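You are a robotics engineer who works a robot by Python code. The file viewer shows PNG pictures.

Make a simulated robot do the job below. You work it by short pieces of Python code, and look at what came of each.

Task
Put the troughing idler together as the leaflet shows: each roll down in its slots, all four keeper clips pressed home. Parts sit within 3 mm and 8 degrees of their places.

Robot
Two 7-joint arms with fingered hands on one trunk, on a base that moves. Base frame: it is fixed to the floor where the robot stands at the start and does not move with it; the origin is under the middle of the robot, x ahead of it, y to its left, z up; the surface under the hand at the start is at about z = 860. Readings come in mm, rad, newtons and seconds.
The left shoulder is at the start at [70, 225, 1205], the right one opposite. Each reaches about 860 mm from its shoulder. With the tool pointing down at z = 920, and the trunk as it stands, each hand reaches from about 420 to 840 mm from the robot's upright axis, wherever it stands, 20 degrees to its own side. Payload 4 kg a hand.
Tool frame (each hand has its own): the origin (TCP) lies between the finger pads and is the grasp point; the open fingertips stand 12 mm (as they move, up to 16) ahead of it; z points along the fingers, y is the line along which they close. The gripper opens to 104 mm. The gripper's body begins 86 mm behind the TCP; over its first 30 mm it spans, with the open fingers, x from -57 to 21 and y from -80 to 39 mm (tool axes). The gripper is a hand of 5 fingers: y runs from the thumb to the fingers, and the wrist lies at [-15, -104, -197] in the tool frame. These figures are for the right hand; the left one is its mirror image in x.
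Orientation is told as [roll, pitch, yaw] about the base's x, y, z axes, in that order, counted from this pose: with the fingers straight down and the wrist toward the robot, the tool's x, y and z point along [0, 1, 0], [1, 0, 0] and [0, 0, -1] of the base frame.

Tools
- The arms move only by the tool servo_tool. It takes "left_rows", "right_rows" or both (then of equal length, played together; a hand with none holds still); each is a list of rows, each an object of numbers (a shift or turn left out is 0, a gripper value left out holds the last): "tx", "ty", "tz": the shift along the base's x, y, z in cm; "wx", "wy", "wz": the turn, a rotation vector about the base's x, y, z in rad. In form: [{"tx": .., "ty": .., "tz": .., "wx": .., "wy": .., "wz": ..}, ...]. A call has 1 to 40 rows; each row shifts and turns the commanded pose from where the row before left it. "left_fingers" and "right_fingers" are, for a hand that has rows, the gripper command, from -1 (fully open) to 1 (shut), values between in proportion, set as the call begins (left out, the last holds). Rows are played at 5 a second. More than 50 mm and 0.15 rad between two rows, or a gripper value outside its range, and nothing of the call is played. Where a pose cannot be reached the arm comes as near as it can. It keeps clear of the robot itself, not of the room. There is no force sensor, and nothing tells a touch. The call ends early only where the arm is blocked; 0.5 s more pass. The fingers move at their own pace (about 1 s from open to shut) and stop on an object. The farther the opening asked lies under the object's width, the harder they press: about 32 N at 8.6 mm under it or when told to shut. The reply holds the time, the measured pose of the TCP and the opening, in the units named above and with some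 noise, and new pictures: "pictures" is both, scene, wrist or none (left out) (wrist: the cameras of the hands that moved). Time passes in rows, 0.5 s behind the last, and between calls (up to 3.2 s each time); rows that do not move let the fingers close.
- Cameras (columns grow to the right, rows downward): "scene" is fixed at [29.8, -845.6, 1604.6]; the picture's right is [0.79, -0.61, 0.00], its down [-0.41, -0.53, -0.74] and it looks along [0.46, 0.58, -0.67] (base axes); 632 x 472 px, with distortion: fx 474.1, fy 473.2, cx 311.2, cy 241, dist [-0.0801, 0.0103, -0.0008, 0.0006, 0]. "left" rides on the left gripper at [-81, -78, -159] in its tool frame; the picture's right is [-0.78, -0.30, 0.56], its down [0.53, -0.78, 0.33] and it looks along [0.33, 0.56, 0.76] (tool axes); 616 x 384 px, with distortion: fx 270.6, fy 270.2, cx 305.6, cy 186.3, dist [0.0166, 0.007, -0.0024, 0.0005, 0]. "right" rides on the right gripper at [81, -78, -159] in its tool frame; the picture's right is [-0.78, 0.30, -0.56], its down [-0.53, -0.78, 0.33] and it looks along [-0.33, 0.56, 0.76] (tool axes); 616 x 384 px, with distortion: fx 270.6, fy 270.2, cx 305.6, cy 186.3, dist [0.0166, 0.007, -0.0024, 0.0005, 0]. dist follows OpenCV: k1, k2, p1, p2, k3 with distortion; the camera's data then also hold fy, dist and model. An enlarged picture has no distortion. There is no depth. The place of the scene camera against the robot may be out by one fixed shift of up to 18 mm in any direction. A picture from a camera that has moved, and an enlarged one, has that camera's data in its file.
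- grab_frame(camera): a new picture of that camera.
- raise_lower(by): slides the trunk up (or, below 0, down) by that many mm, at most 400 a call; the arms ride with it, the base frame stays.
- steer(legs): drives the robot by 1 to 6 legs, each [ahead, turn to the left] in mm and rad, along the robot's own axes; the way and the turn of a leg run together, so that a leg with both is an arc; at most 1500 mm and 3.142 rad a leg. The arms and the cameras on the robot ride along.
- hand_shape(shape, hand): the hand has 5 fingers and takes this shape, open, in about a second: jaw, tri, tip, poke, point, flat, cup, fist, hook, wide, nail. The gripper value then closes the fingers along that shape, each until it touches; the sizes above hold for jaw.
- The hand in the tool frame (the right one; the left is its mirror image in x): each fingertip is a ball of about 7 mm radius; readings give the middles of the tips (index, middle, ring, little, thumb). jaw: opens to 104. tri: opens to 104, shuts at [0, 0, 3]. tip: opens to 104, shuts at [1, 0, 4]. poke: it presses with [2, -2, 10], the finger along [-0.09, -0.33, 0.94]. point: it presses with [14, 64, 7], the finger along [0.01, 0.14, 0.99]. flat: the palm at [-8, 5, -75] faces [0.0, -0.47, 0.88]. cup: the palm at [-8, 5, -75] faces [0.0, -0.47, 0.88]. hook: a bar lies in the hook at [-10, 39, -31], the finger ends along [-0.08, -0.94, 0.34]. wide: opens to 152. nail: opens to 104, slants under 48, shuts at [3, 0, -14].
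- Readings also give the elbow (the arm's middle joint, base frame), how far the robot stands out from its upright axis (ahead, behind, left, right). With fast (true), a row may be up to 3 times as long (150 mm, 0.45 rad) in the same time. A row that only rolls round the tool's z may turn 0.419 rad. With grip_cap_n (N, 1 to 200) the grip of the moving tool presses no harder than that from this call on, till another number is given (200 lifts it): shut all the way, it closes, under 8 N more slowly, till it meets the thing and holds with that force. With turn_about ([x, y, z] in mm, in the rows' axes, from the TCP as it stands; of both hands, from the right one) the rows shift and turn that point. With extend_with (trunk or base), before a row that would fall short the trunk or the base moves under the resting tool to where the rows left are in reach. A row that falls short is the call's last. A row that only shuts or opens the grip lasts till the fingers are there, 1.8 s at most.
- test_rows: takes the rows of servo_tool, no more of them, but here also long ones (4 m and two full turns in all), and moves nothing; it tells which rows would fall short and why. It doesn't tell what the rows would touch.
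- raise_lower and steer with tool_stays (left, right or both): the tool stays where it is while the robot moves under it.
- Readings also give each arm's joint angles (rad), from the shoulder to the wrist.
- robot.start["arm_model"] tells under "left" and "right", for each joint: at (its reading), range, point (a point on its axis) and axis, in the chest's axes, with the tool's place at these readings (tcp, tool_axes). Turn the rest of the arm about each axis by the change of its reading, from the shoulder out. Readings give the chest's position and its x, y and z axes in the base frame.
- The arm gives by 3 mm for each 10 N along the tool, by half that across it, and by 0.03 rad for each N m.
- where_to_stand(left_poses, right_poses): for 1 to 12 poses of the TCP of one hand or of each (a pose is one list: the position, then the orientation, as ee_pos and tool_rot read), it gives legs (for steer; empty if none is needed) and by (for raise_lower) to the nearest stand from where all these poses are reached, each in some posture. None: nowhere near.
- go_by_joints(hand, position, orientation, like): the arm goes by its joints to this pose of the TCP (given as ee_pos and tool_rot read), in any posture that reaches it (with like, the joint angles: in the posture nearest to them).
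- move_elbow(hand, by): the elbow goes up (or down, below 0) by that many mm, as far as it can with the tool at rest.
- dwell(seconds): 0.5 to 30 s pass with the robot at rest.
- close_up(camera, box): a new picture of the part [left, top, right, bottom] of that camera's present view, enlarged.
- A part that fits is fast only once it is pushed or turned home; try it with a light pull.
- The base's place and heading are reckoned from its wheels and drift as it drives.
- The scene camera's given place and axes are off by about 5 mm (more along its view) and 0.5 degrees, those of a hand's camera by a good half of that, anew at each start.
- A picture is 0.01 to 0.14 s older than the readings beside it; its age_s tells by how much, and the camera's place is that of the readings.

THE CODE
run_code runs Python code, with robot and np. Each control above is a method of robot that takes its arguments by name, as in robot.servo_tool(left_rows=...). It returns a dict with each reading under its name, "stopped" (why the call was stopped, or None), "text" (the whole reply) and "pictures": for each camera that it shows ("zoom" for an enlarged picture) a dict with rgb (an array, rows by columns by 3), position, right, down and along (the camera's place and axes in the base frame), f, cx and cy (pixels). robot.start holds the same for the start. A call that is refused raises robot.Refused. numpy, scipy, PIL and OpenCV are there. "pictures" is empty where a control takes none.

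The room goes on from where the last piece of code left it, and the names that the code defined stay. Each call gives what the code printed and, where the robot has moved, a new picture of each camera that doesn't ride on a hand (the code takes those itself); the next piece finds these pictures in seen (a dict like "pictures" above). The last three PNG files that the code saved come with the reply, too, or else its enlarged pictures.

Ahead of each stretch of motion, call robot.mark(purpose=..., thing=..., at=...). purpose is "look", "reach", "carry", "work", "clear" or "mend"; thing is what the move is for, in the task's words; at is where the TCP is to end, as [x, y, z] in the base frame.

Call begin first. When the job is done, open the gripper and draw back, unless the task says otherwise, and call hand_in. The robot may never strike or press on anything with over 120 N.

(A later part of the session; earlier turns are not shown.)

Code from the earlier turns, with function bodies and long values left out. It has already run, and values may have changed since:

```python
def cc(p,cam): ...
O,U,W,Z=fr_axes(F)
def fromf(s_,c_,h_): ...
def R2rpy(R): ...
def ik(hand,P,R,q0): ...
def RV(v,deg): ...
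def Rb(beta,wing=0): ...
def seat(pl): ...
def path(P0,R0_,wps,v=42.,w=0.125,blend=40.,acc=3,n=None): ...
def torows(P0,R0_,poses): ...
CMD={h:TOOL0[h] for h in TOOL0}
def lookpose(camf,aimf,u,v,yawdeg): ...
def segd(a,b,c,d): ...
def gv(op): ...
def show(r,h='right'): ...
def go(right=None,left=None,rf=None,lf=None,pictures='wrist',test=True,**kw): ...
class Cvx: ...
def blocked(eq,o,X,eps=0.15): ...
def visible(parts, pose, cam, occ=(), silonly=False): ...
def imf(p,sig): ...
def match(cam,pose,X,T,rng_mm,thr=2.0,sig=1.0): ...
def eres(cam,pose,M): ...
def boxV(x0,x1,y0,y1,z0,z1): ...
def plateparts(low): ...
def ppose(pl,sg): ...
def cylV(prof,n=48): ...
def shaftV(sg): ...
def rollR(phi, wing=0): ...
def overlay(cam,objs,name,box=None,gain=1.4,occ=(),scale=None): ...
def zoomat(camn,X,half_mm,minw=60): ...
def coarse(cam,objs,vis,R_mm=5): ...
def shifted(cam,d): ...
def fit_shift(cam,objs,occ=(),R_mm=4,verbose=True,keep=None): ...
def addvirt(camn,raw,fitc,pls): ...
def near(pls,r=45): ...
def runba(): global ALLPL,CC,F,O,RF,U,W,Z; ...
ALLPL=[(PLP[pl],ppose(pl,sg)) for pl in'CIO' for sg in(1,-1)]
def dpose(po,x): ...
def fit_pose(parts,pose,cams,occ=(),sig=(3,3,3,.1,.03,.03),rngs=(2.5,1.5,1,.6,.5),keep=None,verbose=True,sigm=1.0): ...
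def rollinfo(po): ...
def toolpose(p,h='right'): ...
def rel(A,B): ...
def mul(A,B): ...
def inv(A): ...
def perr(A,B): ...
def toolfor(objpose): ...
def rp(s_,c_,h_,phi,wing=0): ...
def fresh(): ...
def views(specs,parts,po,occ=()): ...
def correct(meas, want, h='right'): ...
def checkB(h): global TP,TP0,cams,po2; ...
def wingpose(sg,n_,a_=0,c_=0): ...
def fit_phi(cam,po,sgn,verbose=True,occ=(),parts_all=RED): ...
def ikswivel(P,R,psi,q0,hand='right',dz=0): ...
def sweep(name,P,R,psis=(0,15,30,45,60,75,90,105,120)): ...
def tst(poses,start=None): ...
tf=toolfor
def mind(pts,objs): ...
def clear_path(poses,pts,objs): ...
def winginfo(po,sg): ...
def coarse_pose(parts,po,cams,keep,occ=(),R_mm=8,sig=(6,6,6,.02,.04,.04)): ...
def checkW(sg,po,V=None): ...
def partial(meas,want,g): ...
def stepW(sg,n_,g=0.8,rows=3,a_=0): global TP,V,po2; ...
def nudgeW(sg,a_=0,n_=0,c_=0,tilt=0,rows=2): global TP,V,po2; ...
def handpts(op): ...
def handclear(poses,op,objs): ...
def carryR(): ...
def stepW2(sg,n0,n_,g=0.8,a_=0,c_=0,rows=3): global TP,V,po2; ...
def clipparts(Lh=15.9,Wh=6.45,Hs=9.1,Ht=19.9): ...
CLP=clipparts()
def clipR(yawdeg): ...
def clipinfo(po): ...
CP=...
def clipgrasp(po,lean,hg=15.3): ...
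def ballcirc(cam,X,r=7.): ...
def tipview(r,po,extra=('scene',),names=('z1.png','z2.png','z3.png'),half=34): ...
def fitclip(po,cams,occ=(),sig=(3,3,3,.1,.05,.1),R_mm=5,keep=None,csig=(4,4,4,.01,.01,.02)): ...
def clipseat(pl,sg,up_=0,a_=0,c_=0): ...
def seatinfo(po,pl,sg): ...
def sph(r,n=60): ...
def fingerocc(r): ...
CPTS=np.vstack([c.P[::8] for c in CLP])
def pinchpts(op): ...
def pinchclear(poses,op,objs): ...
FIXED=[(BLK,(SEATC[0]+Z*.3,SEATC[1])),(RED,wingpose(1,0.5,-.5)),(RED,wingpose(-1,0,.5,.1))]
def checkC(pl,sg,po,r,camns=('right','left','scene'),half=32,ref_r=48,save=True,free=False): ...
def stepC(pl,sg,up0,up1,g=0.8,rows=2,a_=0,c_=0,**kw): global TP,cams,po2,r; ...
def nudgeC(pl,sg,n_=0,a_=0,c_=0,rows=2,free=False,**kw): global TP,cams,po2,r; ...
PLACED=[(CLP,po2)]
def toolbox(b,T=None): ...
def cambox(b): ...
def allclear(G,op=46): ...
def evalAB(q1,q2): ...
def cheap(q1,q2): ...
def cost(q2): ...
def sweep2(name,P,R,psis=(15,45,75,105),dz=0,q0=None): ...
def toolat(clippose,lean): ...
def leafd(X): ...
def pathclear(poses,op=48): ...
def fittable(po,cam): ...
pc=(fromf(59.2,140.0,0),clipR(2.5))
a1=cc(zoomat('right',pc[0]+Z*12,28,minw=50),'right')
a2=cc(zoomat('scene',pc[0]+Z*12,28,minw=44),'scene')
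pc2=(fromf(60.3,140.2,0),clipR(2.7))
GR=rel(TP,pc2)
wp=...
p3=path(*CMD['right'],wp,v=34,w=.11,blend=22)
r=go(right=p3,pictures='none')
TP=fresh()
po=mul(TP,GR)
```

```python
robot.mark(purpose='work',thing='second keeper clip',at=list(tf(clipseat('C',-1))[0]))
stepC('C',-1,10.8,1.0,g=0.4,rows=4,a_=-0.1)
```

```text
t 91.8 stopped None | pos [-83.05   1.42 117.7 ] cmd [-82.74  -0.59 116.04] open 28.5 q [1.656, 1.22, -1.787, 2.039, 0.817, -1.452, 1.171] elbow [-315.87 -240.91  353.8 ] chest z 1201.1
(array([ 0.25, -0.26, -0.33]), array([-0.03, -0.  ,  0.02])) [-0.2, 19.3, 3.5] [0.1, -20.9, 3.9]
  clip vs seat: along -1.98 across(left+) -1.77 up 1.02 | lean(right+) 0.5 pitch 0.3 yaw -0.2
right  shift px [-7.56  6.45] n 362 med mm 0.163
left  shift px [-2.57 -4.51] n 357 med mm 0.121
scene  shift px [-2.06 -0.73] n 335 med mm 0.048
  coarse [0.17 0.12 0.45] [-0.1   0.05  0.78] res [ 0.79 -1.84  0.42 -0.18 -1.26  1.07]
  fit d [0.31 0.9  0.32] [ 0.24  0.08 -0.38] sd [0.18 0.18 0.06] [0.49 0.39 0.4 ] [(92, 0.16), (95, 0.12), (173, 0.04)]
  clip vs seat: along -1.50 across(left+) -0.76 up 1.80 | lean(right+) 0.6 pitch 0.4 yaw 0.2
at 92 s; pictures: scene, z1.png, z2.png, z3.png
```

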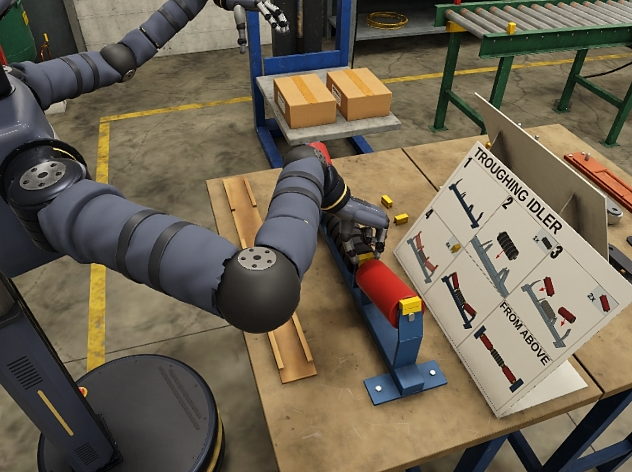

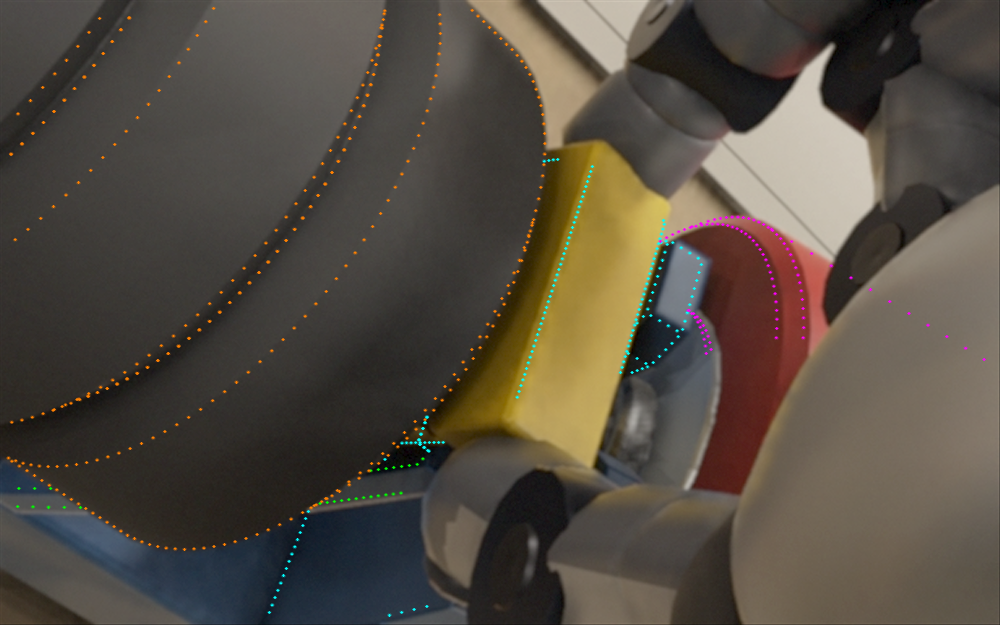

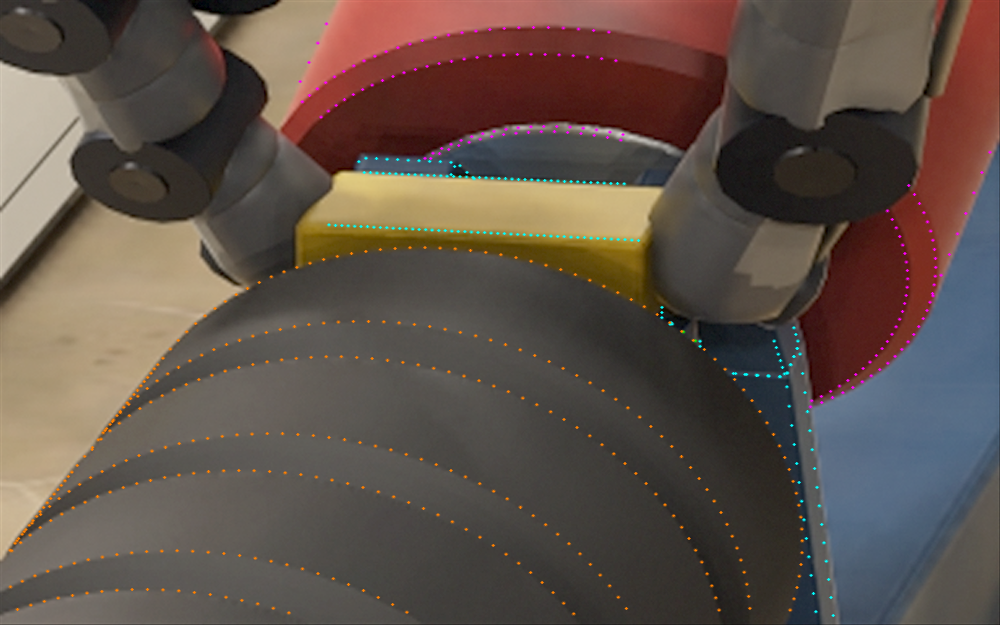

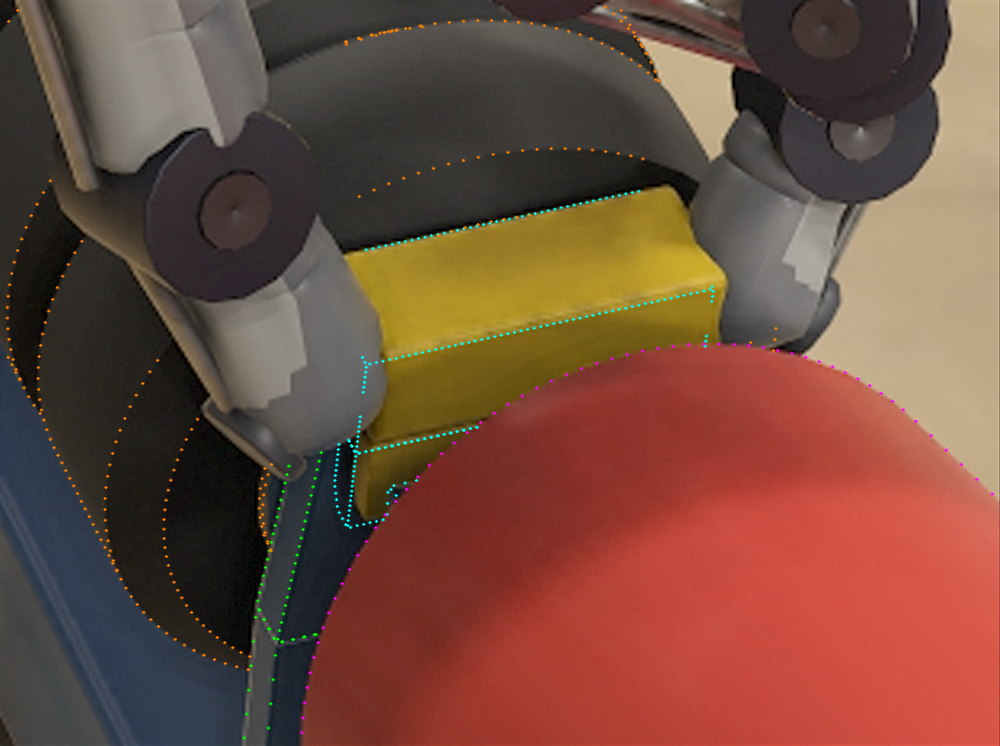

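```python
po2=clipseat('C',-1,0.3)
nudgeC('C',-1,n_=-5.8,a_=0.2)
```

```text
t 92.5 stopped None | pos [-81.45   1.14 113.8 ] cmd [-82.54  -0.59 110.24] open 28.5 q [1.648, 1.218, -1.789, 2.039, 0.805, -1.447, 1.182] elbow [-315.51 -241.37  348.6 ] chest z 1202.0
(array([1.41, 0.38, 3.52]), array([-0.3 ,  0.15,  0.09])) [-0.2, 19.3, 3.5] [-1.2, -21.0, 3.6]
  tips vs seat [[ 19.14   0.81  16.01]
 [-21.15  -0.29  15.58]]
right  shift px [-4.   -0.19] n 397 med mm 0.188
left  shift px [-3.86 -1.63] n 358 med mm 0.094
scene  shift px [-2.09 -0.82] n 324 med mm 0.048
  coarse [-0.65 -1.11 -0.2 ] [-0.04  0.02  0.34] res [ 0.61 -1.59  0.78  0.07 -0.58  0.62]
  fit d [0.67 0.84 0.31] [ 1.57 -0.04  0.21] sd [0.12 0.16 0.05] [0.44 0.33 0.31] [(81, 0.07), (92, 0.08), (196, 0.05)]
  clip vs seat: along 0.02 across(left+) -0.27 up 0.41 | lean(right+) 1.5 pitch -0.0 yaw 0.6
at 92 s; pictures: scene, z1.png, z2.png, z3.png
```

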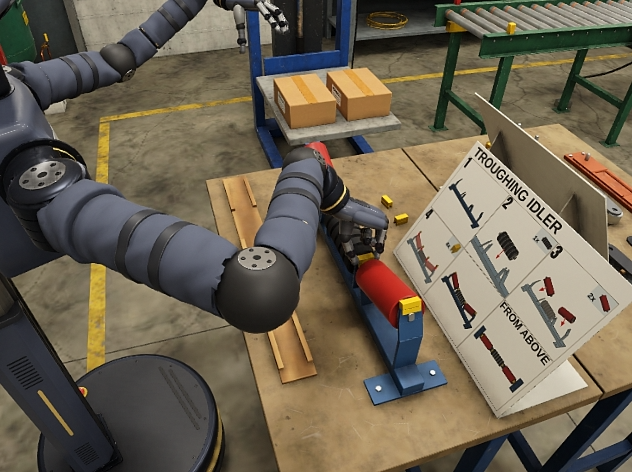

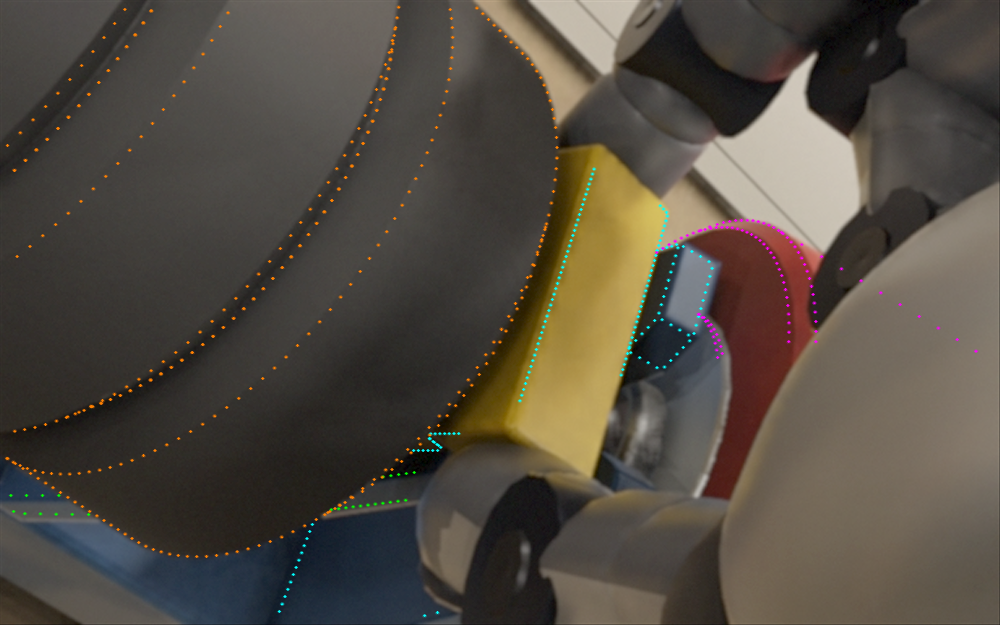

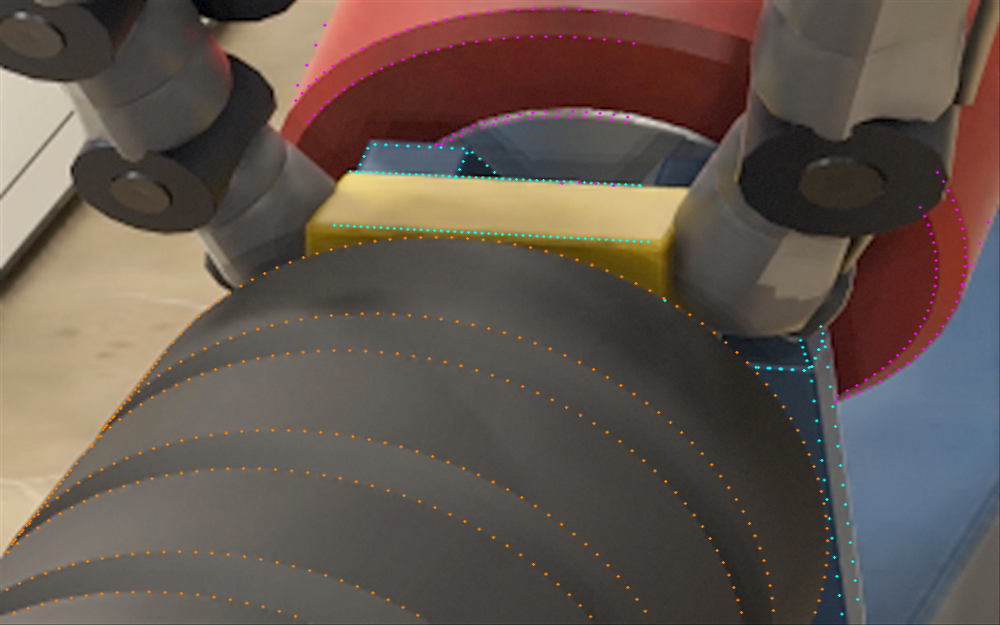

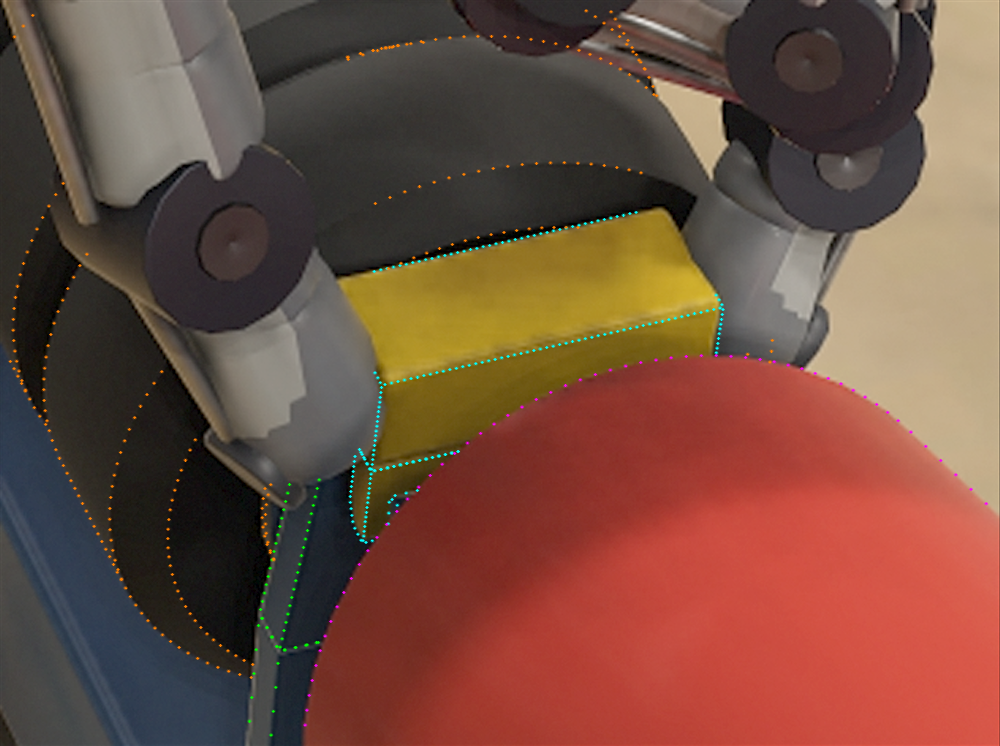

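```python
nudgeC('C',-1,n_=6.7)
```

```text
t 93.3 stopped None | pos [-82.77   1.32 115.9 ] cmd [-82.54  -0.59 116.94] open 27.6 q [1.651, 1.22, -1.782, 2.04, 0.815, -1.456, 1.173] elbow [-315.61 -239.94  351.9 ] chest z 1201.1
(array([ 0.52,  1.13, -1.76]), array([-0.02,  0.14,  0.09])) [-0.2, 19.3, 3.5] [0.1, -20.9, 3.3]
  tips vs seat [[ 19.88  -0.08  17.34]
 [-20.32   0.16  17.01]]
right  shift px [-3.07 -3.66] n 378 med mm 0.141
left  shift px [  3.45 -12.69] n 360 med mm 0.096
scene  shift px [-2.01 -0.71] n 342 med mm 0.048
  coarse [-2.17 -0.86 -0.18] [-0.09 -0.02  0.7 ] res [ 0.82 -1.34 -0.2  -0.21 -1.52  1.07]
  fit d [0.58 0.76 0.19] [-0.12  0.12 -0.82] sd [0.17 0.16 0.05] [0.46 0.37 0.35] [(82, 0.08), (91, 0.1), (175, 0.04)]
  clip vs seat: along -1.58 across(left+) -0.37 up 0.41 | lean(right+) 1.3 pitch 0.1 yaw 0.4
at 93 s; pictures: scene, z1.png, z2.png, z3.png
```

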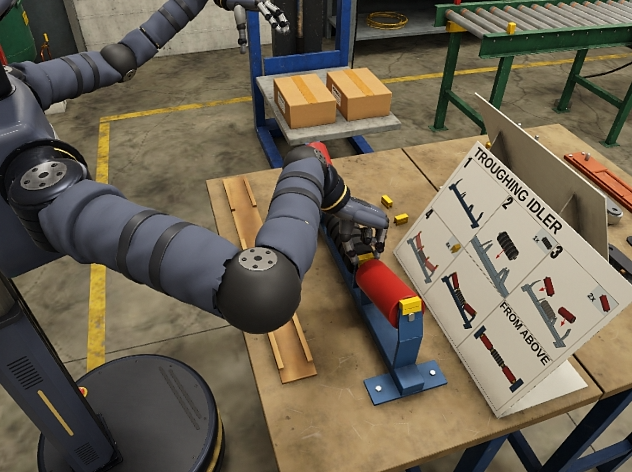

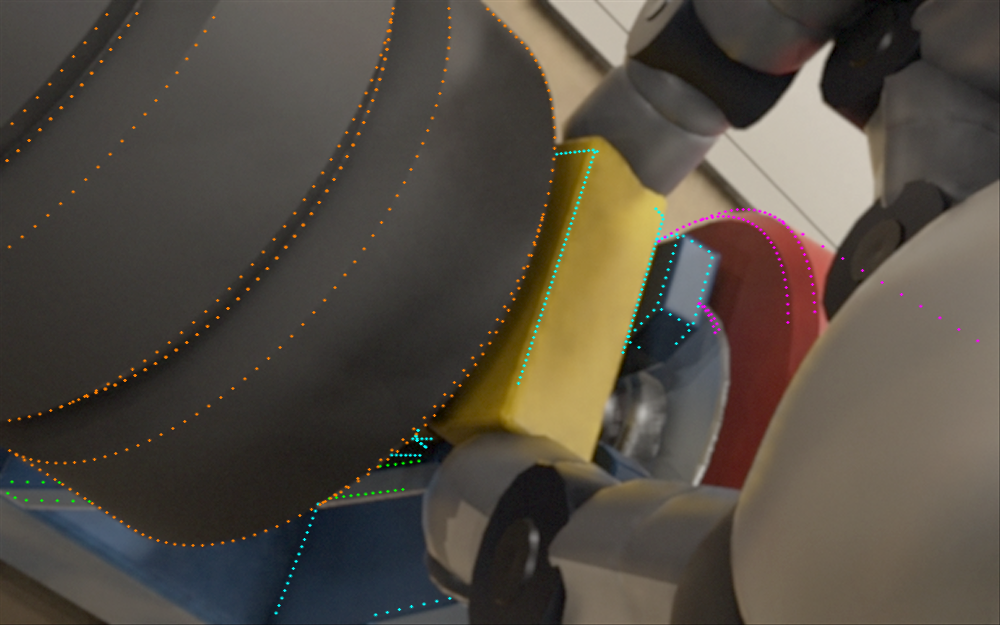

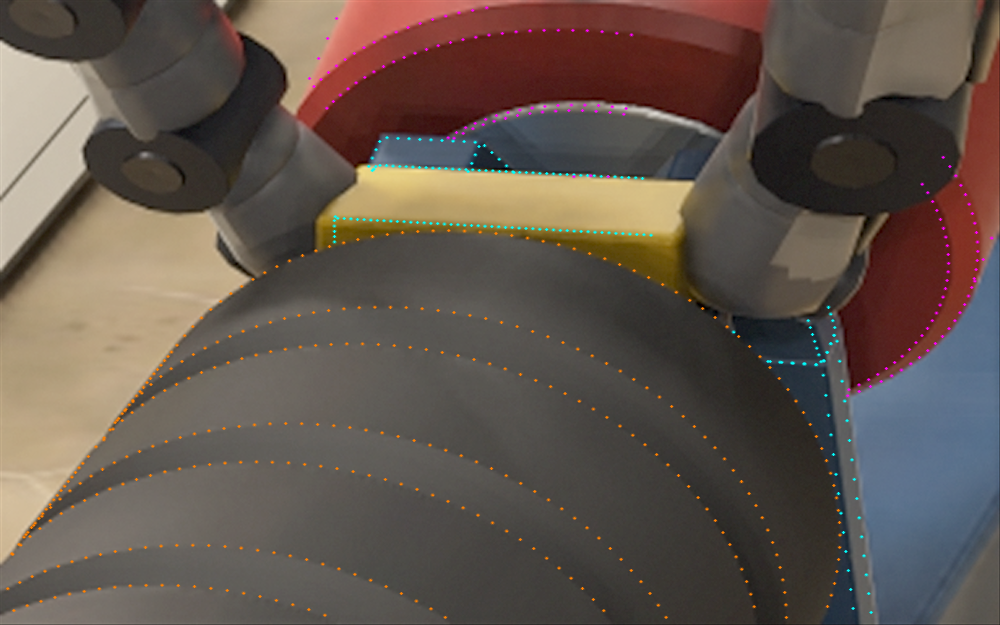

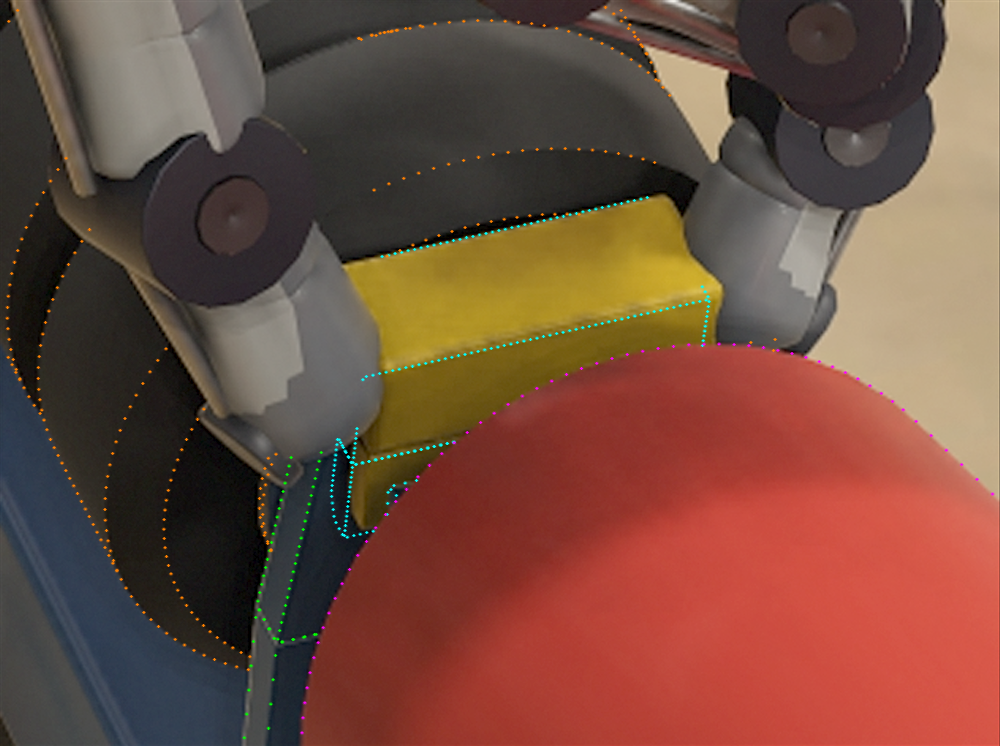

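```python
PLACED.append((CLP,clipseat('C',-1,0.3)))
CP['b']=(fromf(106.9,178.3,0),clipR(7.9));Gb=clipgrasp(CP['b'],0,hg=15.6)
P0,R0c=CMD['right'];hv=(Gb[0]+Z*50,Gb[1])
pth=path(P0,R0c,[(P0+Z*55,R0c),(fromf(40,90,172),RV(W,-6)@Gb[1]),(Gb[0]+Z*105,Gb[1]),hv],blend=28,v=40)
pathclear(pth+[Gb]);print(tst(pth+[Gb]))
robot.mark(purpose='clear',thing='second keeper clip',at=list(P0+Z*55))
r=go(right=[CMD['right']],rf=gv(48),test=False,pictures='none')
robot.mark(purpose='reach',thing='third keeper clip',at=list(Gb[0]))
r=go(right=pth,pictures='none')
TP=fresh();print(perr(TP,CMD['right']))
a1=cc(zoomat('right',CP['b'][0]+Z*10,30,minw=50),'right')
pc=fittable(CP['b'],a1);overlay(a1,[(CLP,pc)],'z1.png')
a2=cc(zoomat('right',CP['a'][0]+Z*10,30,minw=50),'right');pa=fittable((CP['a'][0],clipR(99.5)),a2)
zs=cc(zoomat('scene',clipseat('C',-1)[0]+Z*10,30,minw=44),'scene');overlay(zs,[PLACED[-1]]+ALLPL+FIXED,'z2.png',gain=1.5)
```

```text
[[124 135 135 117  97  79  64  52  43  38  39  38  37  34]
 [129 153 174 174 170 167 159 146 135 122  99  82  74  55]
 [129 150 166 164 162 162 159 148 136 114  91  74  66  44]
 [  7  26  44  43  46  55  52  67  90 106 107 106 105 105]]
every row is in reach
t 94.8 stopped None | pos [-82.2    0.57 117.2 ] cmd [-82.54  -0.59 116.94] open 47.8 q [1.653, 1.22, -1.78, 2.042, 0.817, -1.457, 1.173] elbow [-315.61 -239.94  351.9 ] chest z 1201.3
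t 97.9 stopped None | pos [107.1 181.2  70.4] cmd [106.26 180.21  69.4 ] open 47.9 q [1.456, 0.574, -1.62, 1.014, 1.07, -0.948, 0.853] elbow [-127.55 -149.39  315.5 ] chest z 1204.9
(array([1.82, 0.75, 1.04]), array([0.03, 0.01, 0.01]))
  coarse [-0.59  1.2  -0.  ] [-0. -0. -0.] res [ 0.02 -0.  ]
  fit d [-0.06 -0.11  0.  ] [-0.    0.    0.27] sd [0.07 0.05 0.  ] [0.01 0.01 0.26] [(471, 0.11)]
  clip [107.88 177.51  -0.  ] yaw 8.2 lean(left) 0.0 pitch 0.0
  coarse [ 1.63  0.59 -0.  ] [-0.    0.   -0.01] res [0.02 0.  ]
  fit d [-0.05  0.03  0.  ] [ 0.    0.   -0.09] sd [0.07 0.04 0.  ] [0.01 0.01 0.27] [(378, 0.11)]
  clip [182.58 173.13   0.11] yaw 99.4 lean(left) 0.0 pitch -0.0
at 98 s; pictures: scene, z1.png, z2.png
```

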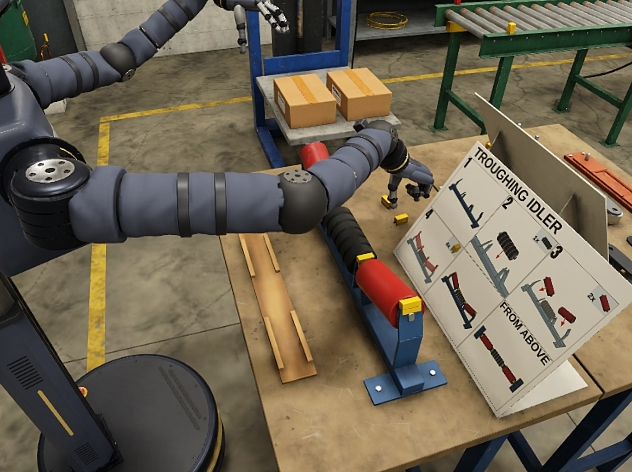

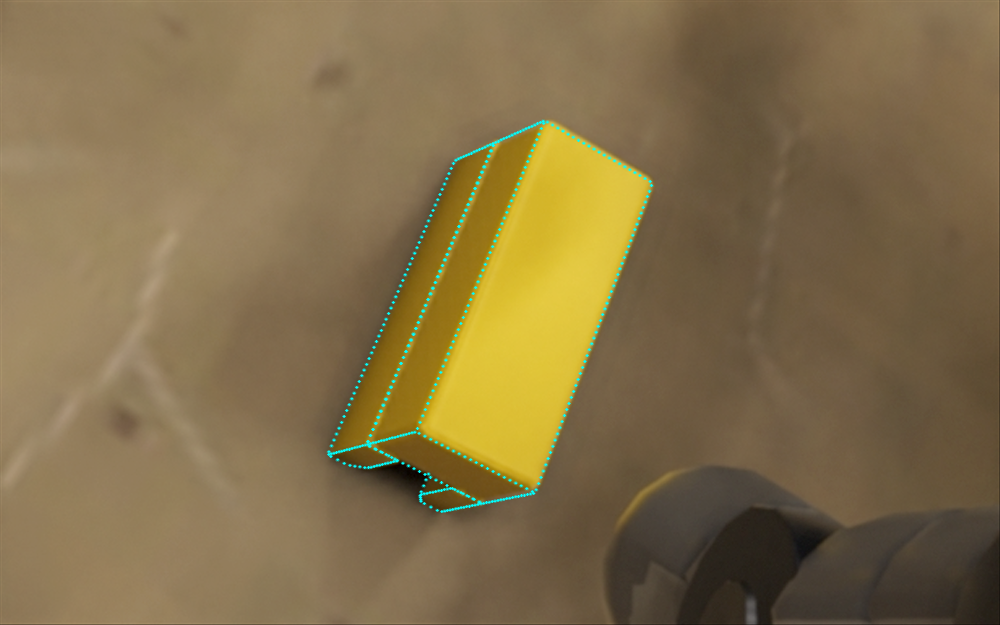

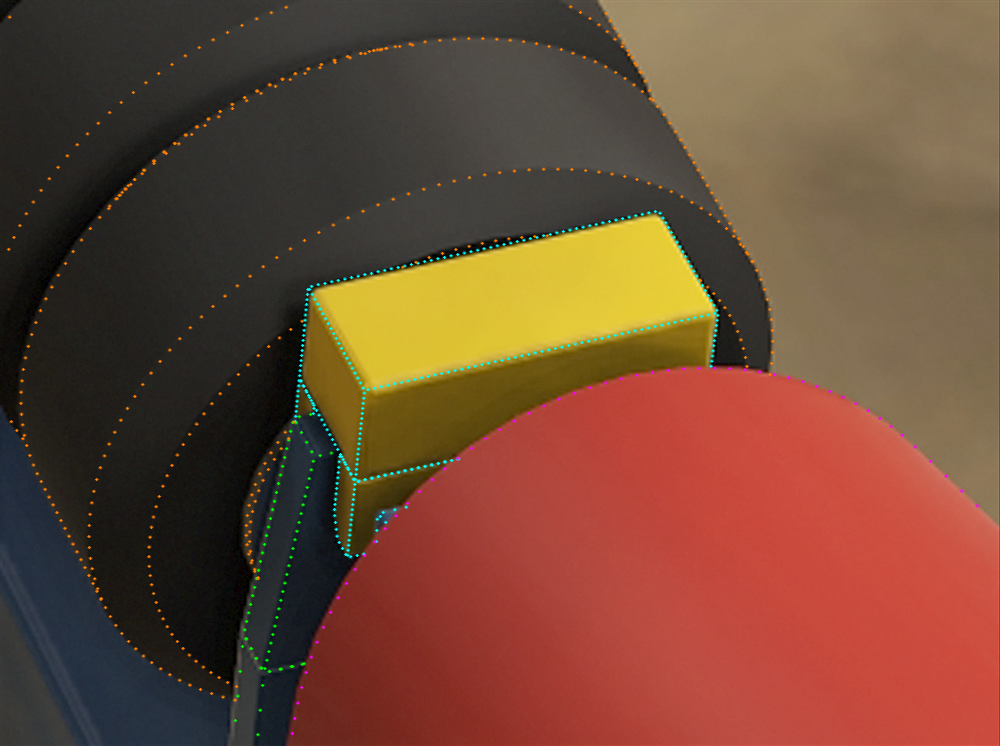

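```python
pc=(fromf(107.3,178.0,0),clipR(8.1));PINCH=np.array([1.0,-0.3,3.8])
Gb=clipgrasp(pc,0,hg=16.0)
r=go(right=path(*CMD['right'],[Gb],v=20,acc=2),pictures='none')
TP=fresh();print(perr(TP,CMD['right']))
zz=tipview(r,pc,extra=('scene','left'))
```

```text
t 99.1 stopped None | pos [106.41 179.11  20.1 ] cmd [106.35 178.44  19.8 ] open 47.9 q [1.389, 0.548, -1.66, 0.967, 1.04, -0.859, 0.892] elbow [-125.23 -148.34  287.3 ] chest z 1204.6
(array([ 2.6 , -1.01,  0.89]), array([-0.09, -0.04, -0.16]))
  tips in clip coords [[ 30.87   1.72  16.53]
 [-32.93   1.91  18.04]]
at 99 s; pictures: scene, z1.png, z2.png, z3.png
```

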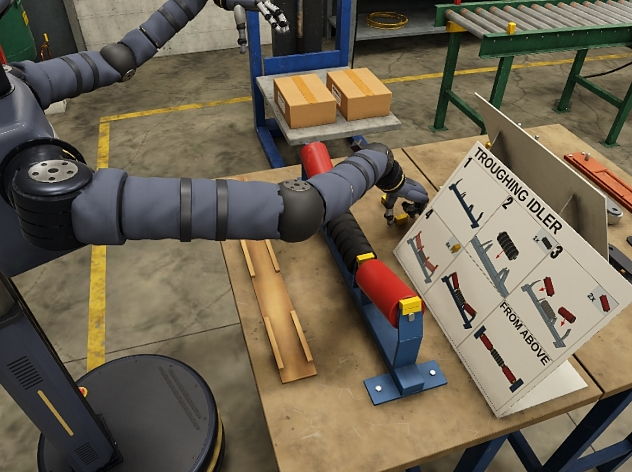

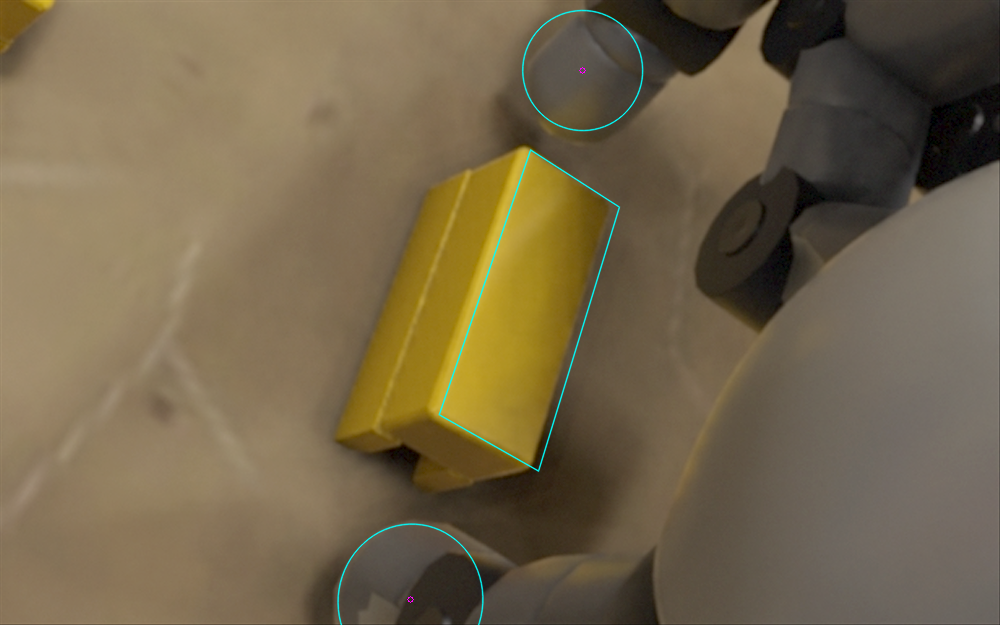

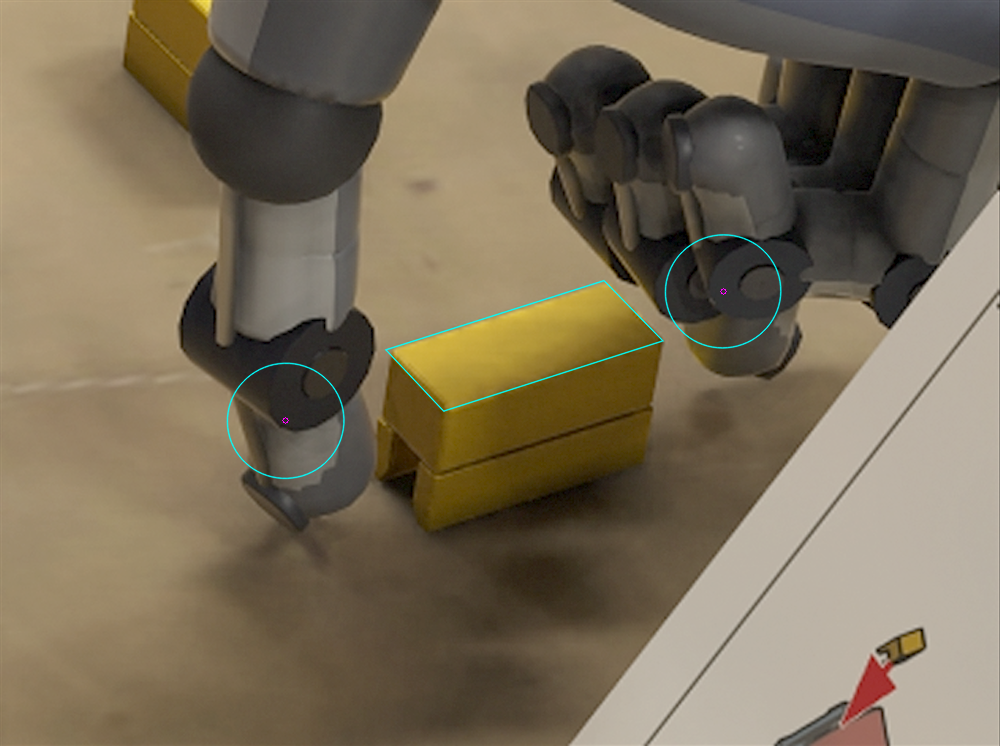

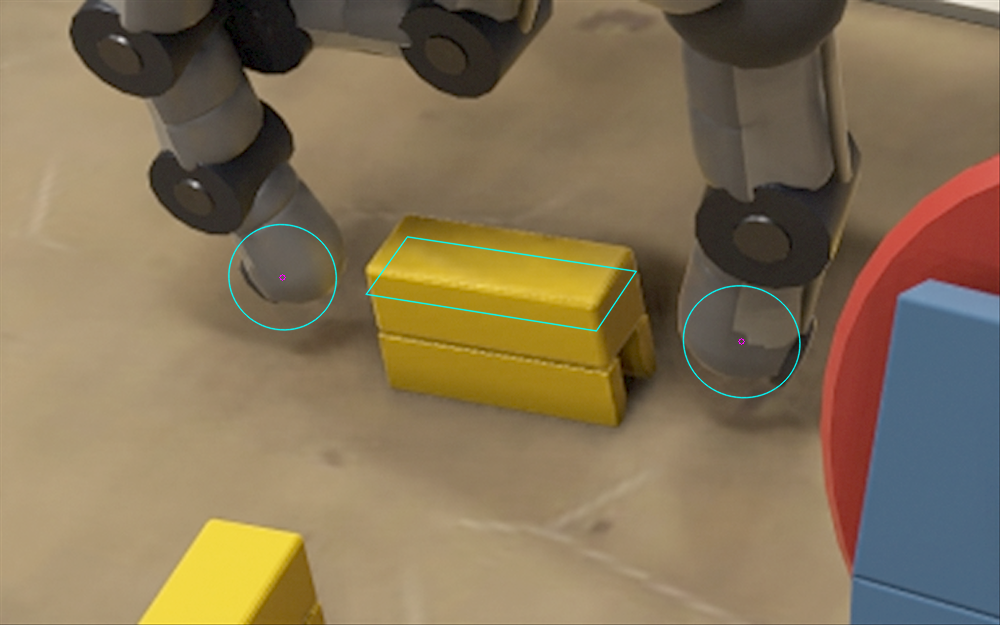

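```python
r=go(right=[CMD['right']],rf=1.0,test=False,pictures='none');print(r['right_fingertips'])
TP=fresh();print(perr(TP,CMD['right']))
a2=cc(zoomat('scene',pc[0]+Z*12,28,minw=44),'scene');a1=cc(zoomat('right',pc[0]+Z*12,28,minw=50),'right')
pc2=fitclip(pc,[a2],occ=[fingerocc(r)],sig=(3,3,.002,.0001,.0001,.1),csig=(4,4,.05,.002,.002,.02));clipinfo(pc2)
pc3=fittable(pc2,a1)
overlay(a1,[(CLP,pc3)],'z1.png',gain=1.6);overlay(a2,[(CLP,pc2)],'z2.png',gain=1.6)
GR=rel((CMD['right'][0]+U*.5,CMD['right'][1]),pc2);print(GR[0],rel(TP,pc3)[0])
wp=[tf((pc2[0]+Z*80,pc2[1])),tf((fromf(92,90,160),clipR(3))),tf(clipseat('C',1,58,0,10)),tf(clipseat('C',1,50)),tf(clipseat('C',1,24,1))]
p3=path(*CMD['right'],wp,v=34,w=.11,blend=22)
print(tst(p3+[tf(clipseat('C',1,-4))]),clear_path(p3,CPTS,ALLPL+FIXED));pathclear(p3+[tf(clipseat('C',1,0))],30)
```

```text
t 100.8 stopped None | pos [106.41 179.11  20.2 ] cmd [106.35 178.44  19.8 ] open 28.5 q [1.389, 0.548, -1.66, 0.967, 1.04, -0.859, 0.894] elbow [-125.23 -148.34  287.3 ] chest z 1204.6
[[0.7, 18.6, 3.7], [-7.8, -3.8, -52.5], [-24.9, -7.2, -60.9], [-36.1, -7.8, -66.6], [0.8, -22.2, 2.3]]
(array([ 2.65, -1.16,  0.98]), array([-0.09, -0.03, -0.18]))
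  coarse [-0.29 -0.14 -0.  ] [ 0. -0. -0.] res [ 0.   -0.01]
  fit d [ 0.25  0.21 -0.  ] [ 0.    0.   -0.21] sd [0.13 0.07 0.  ] [0.01 0.01 0.34] [(342, 0.13)]
  clip [107.36 177.95  -0.  ] yaw 7.9 lean(left) -0.0 pitch -0.0
  coarse [-0.83  0.38 -0.  ] [-0. -0.  0.] res [ 0.01 -0.01]
  fit d [-0.24  0.33  0.  ] [-0.   -0.    0.98] sd [0.1  0.05 0.  ] [0.01 0.01 0.24] [(411, 0.11)]
  clip [107.92 176.79  -0.  ] yaw 8.9 lean(left) 0.0 pitch 0.0
[ 0.57 -0.41 19.8 ] [-0.99 -0.66 20.78]
every row is in reach [132. 133. 129. 114.  92.  75.  57.  43.  29.  20.  11.   5.]
[[ 36  36  40  42  60  78 102 126 150 158 155 152 141]
 [ 57  63  90 115 128 145 162 167 170 163 150 142 120]
 [ 48  51  82 108 126 141 155 157 159 153 142 134 113]
 [111 111 112 103  83  63  54  48  39  31  21  16  -1]]
at 101 s; pictures: scene, z1.png, z2.png
```

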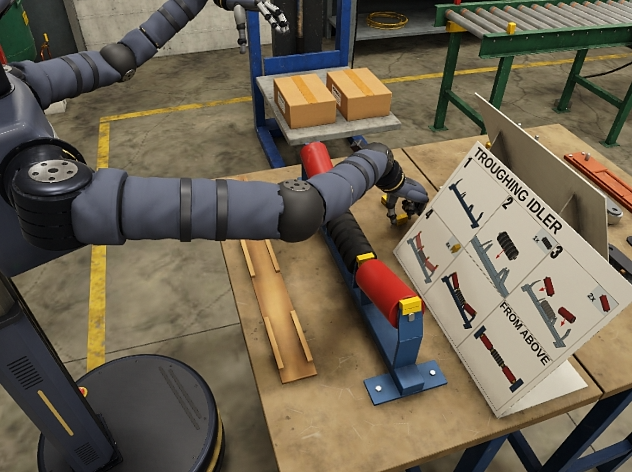

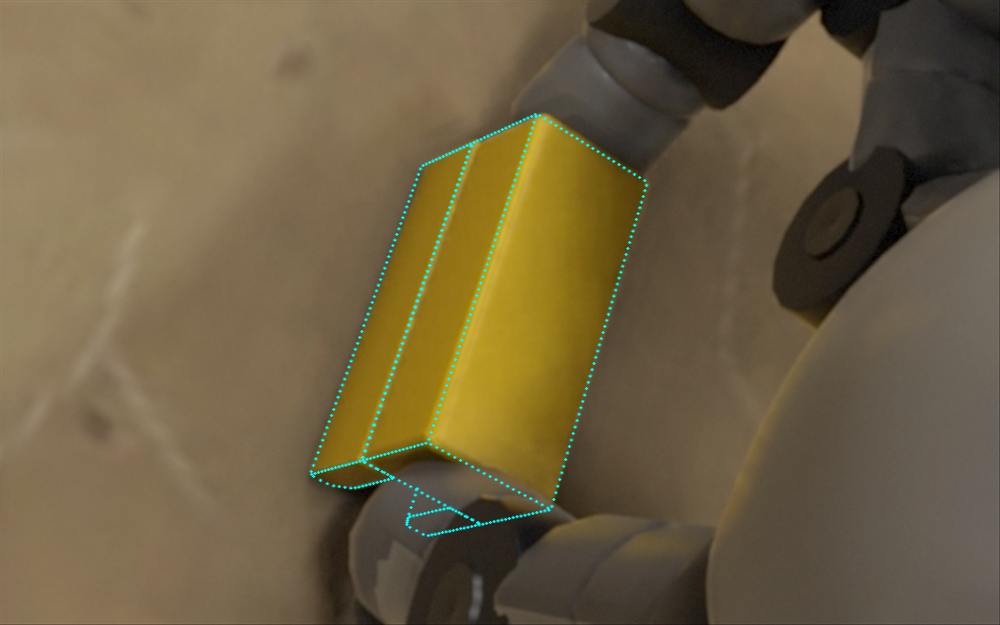

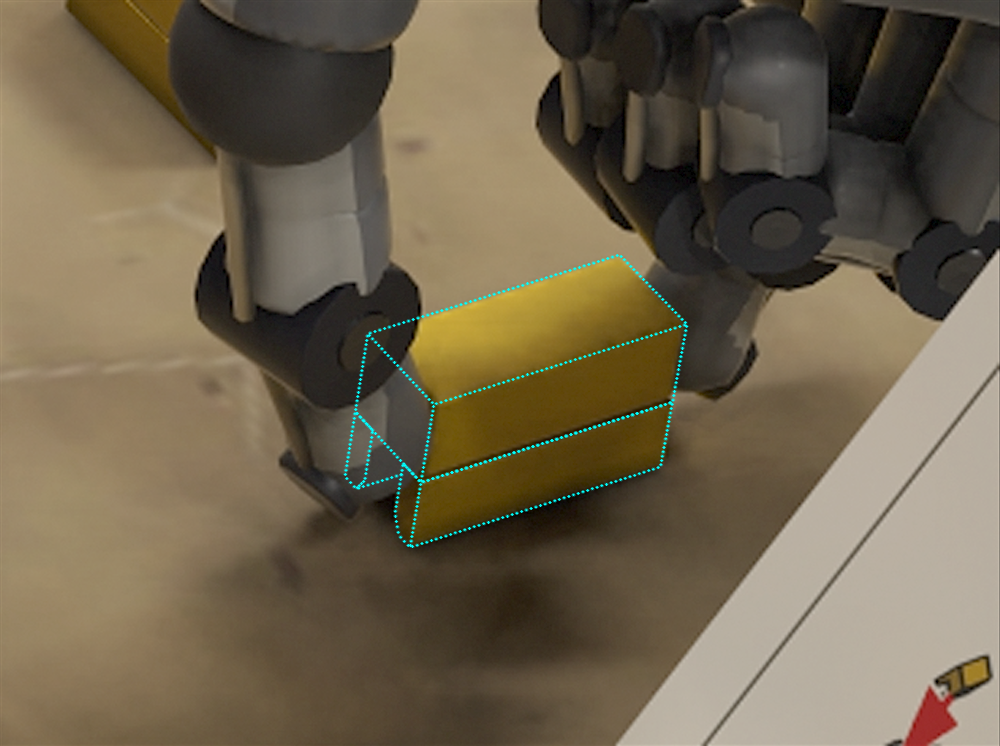

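```python
robot.mark(purpose='carry',thing='third keeper clip',at=list(tf(clipseat('C',1))[0]))
r=go(right=p3,pictures='none');print(r['right_fingertips'])
TP=fresh();print(perr(TP,CMD['right']));po=mul(CMD['right'],GR);seatinfo(po,'C',1)
po2,cams=checkC('C',1,po,r,half=36)
```

```text
t 103.6 stopped None | pos [ 83.44  -0.47 139.  ] cmd [ 83.54   0.41 138.56] open 28.4 q [1.588, 0.908, -1.637, 1.936, 0.923, -1.415, 1.456] elbow [-233.27 -180.19  349.8 ] chest z 1207.0
[[0.7, 18.6, 3.7], [-7.8, -1.8, -59.0], [-25.1, -5.6, -64.6], [-36.5, -6.1, -71.0], [0.8, -22.2, 2.3]]
(array([1.89, 0.25, 0.57]), array([ 0.04,  0.15, -0.05]))
  clip vs seat: along 0.00 across(left+) 1.00 up 24.00 | lean(right+) -0.0 pitch 0.0 yaw 0.0
right  shift px [-0.63 -4.06] n 548 med mm 0.168
left  shift px [ 0.14 -8.42] n 253 med mm 0.073
scene  shift px [0.99 0.25] n 405 med mm 0.162
  coarse [-1.54  0.62  1.33] [ 0.03  0.   -0.  ] res [ 0.25  0.29 -0.13  0.34  0.07 -0.23]
  fit d [-0.09  0.14 -0.3 ] [0.3  0.11 0.07] sd [0.06 0.09 0.04] [0.31 0.25 0.24] [(285, 0.15), (285, 0.17), (353, 0.07)]
  clip vs seat: along -1.64 across(left+) 1.75 up 25.03 | lean(right+) 0.3 pitch 0.1 yaw 0.1
at 104 s; pictures: scene, z1.png, z2.png, z3.png
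```

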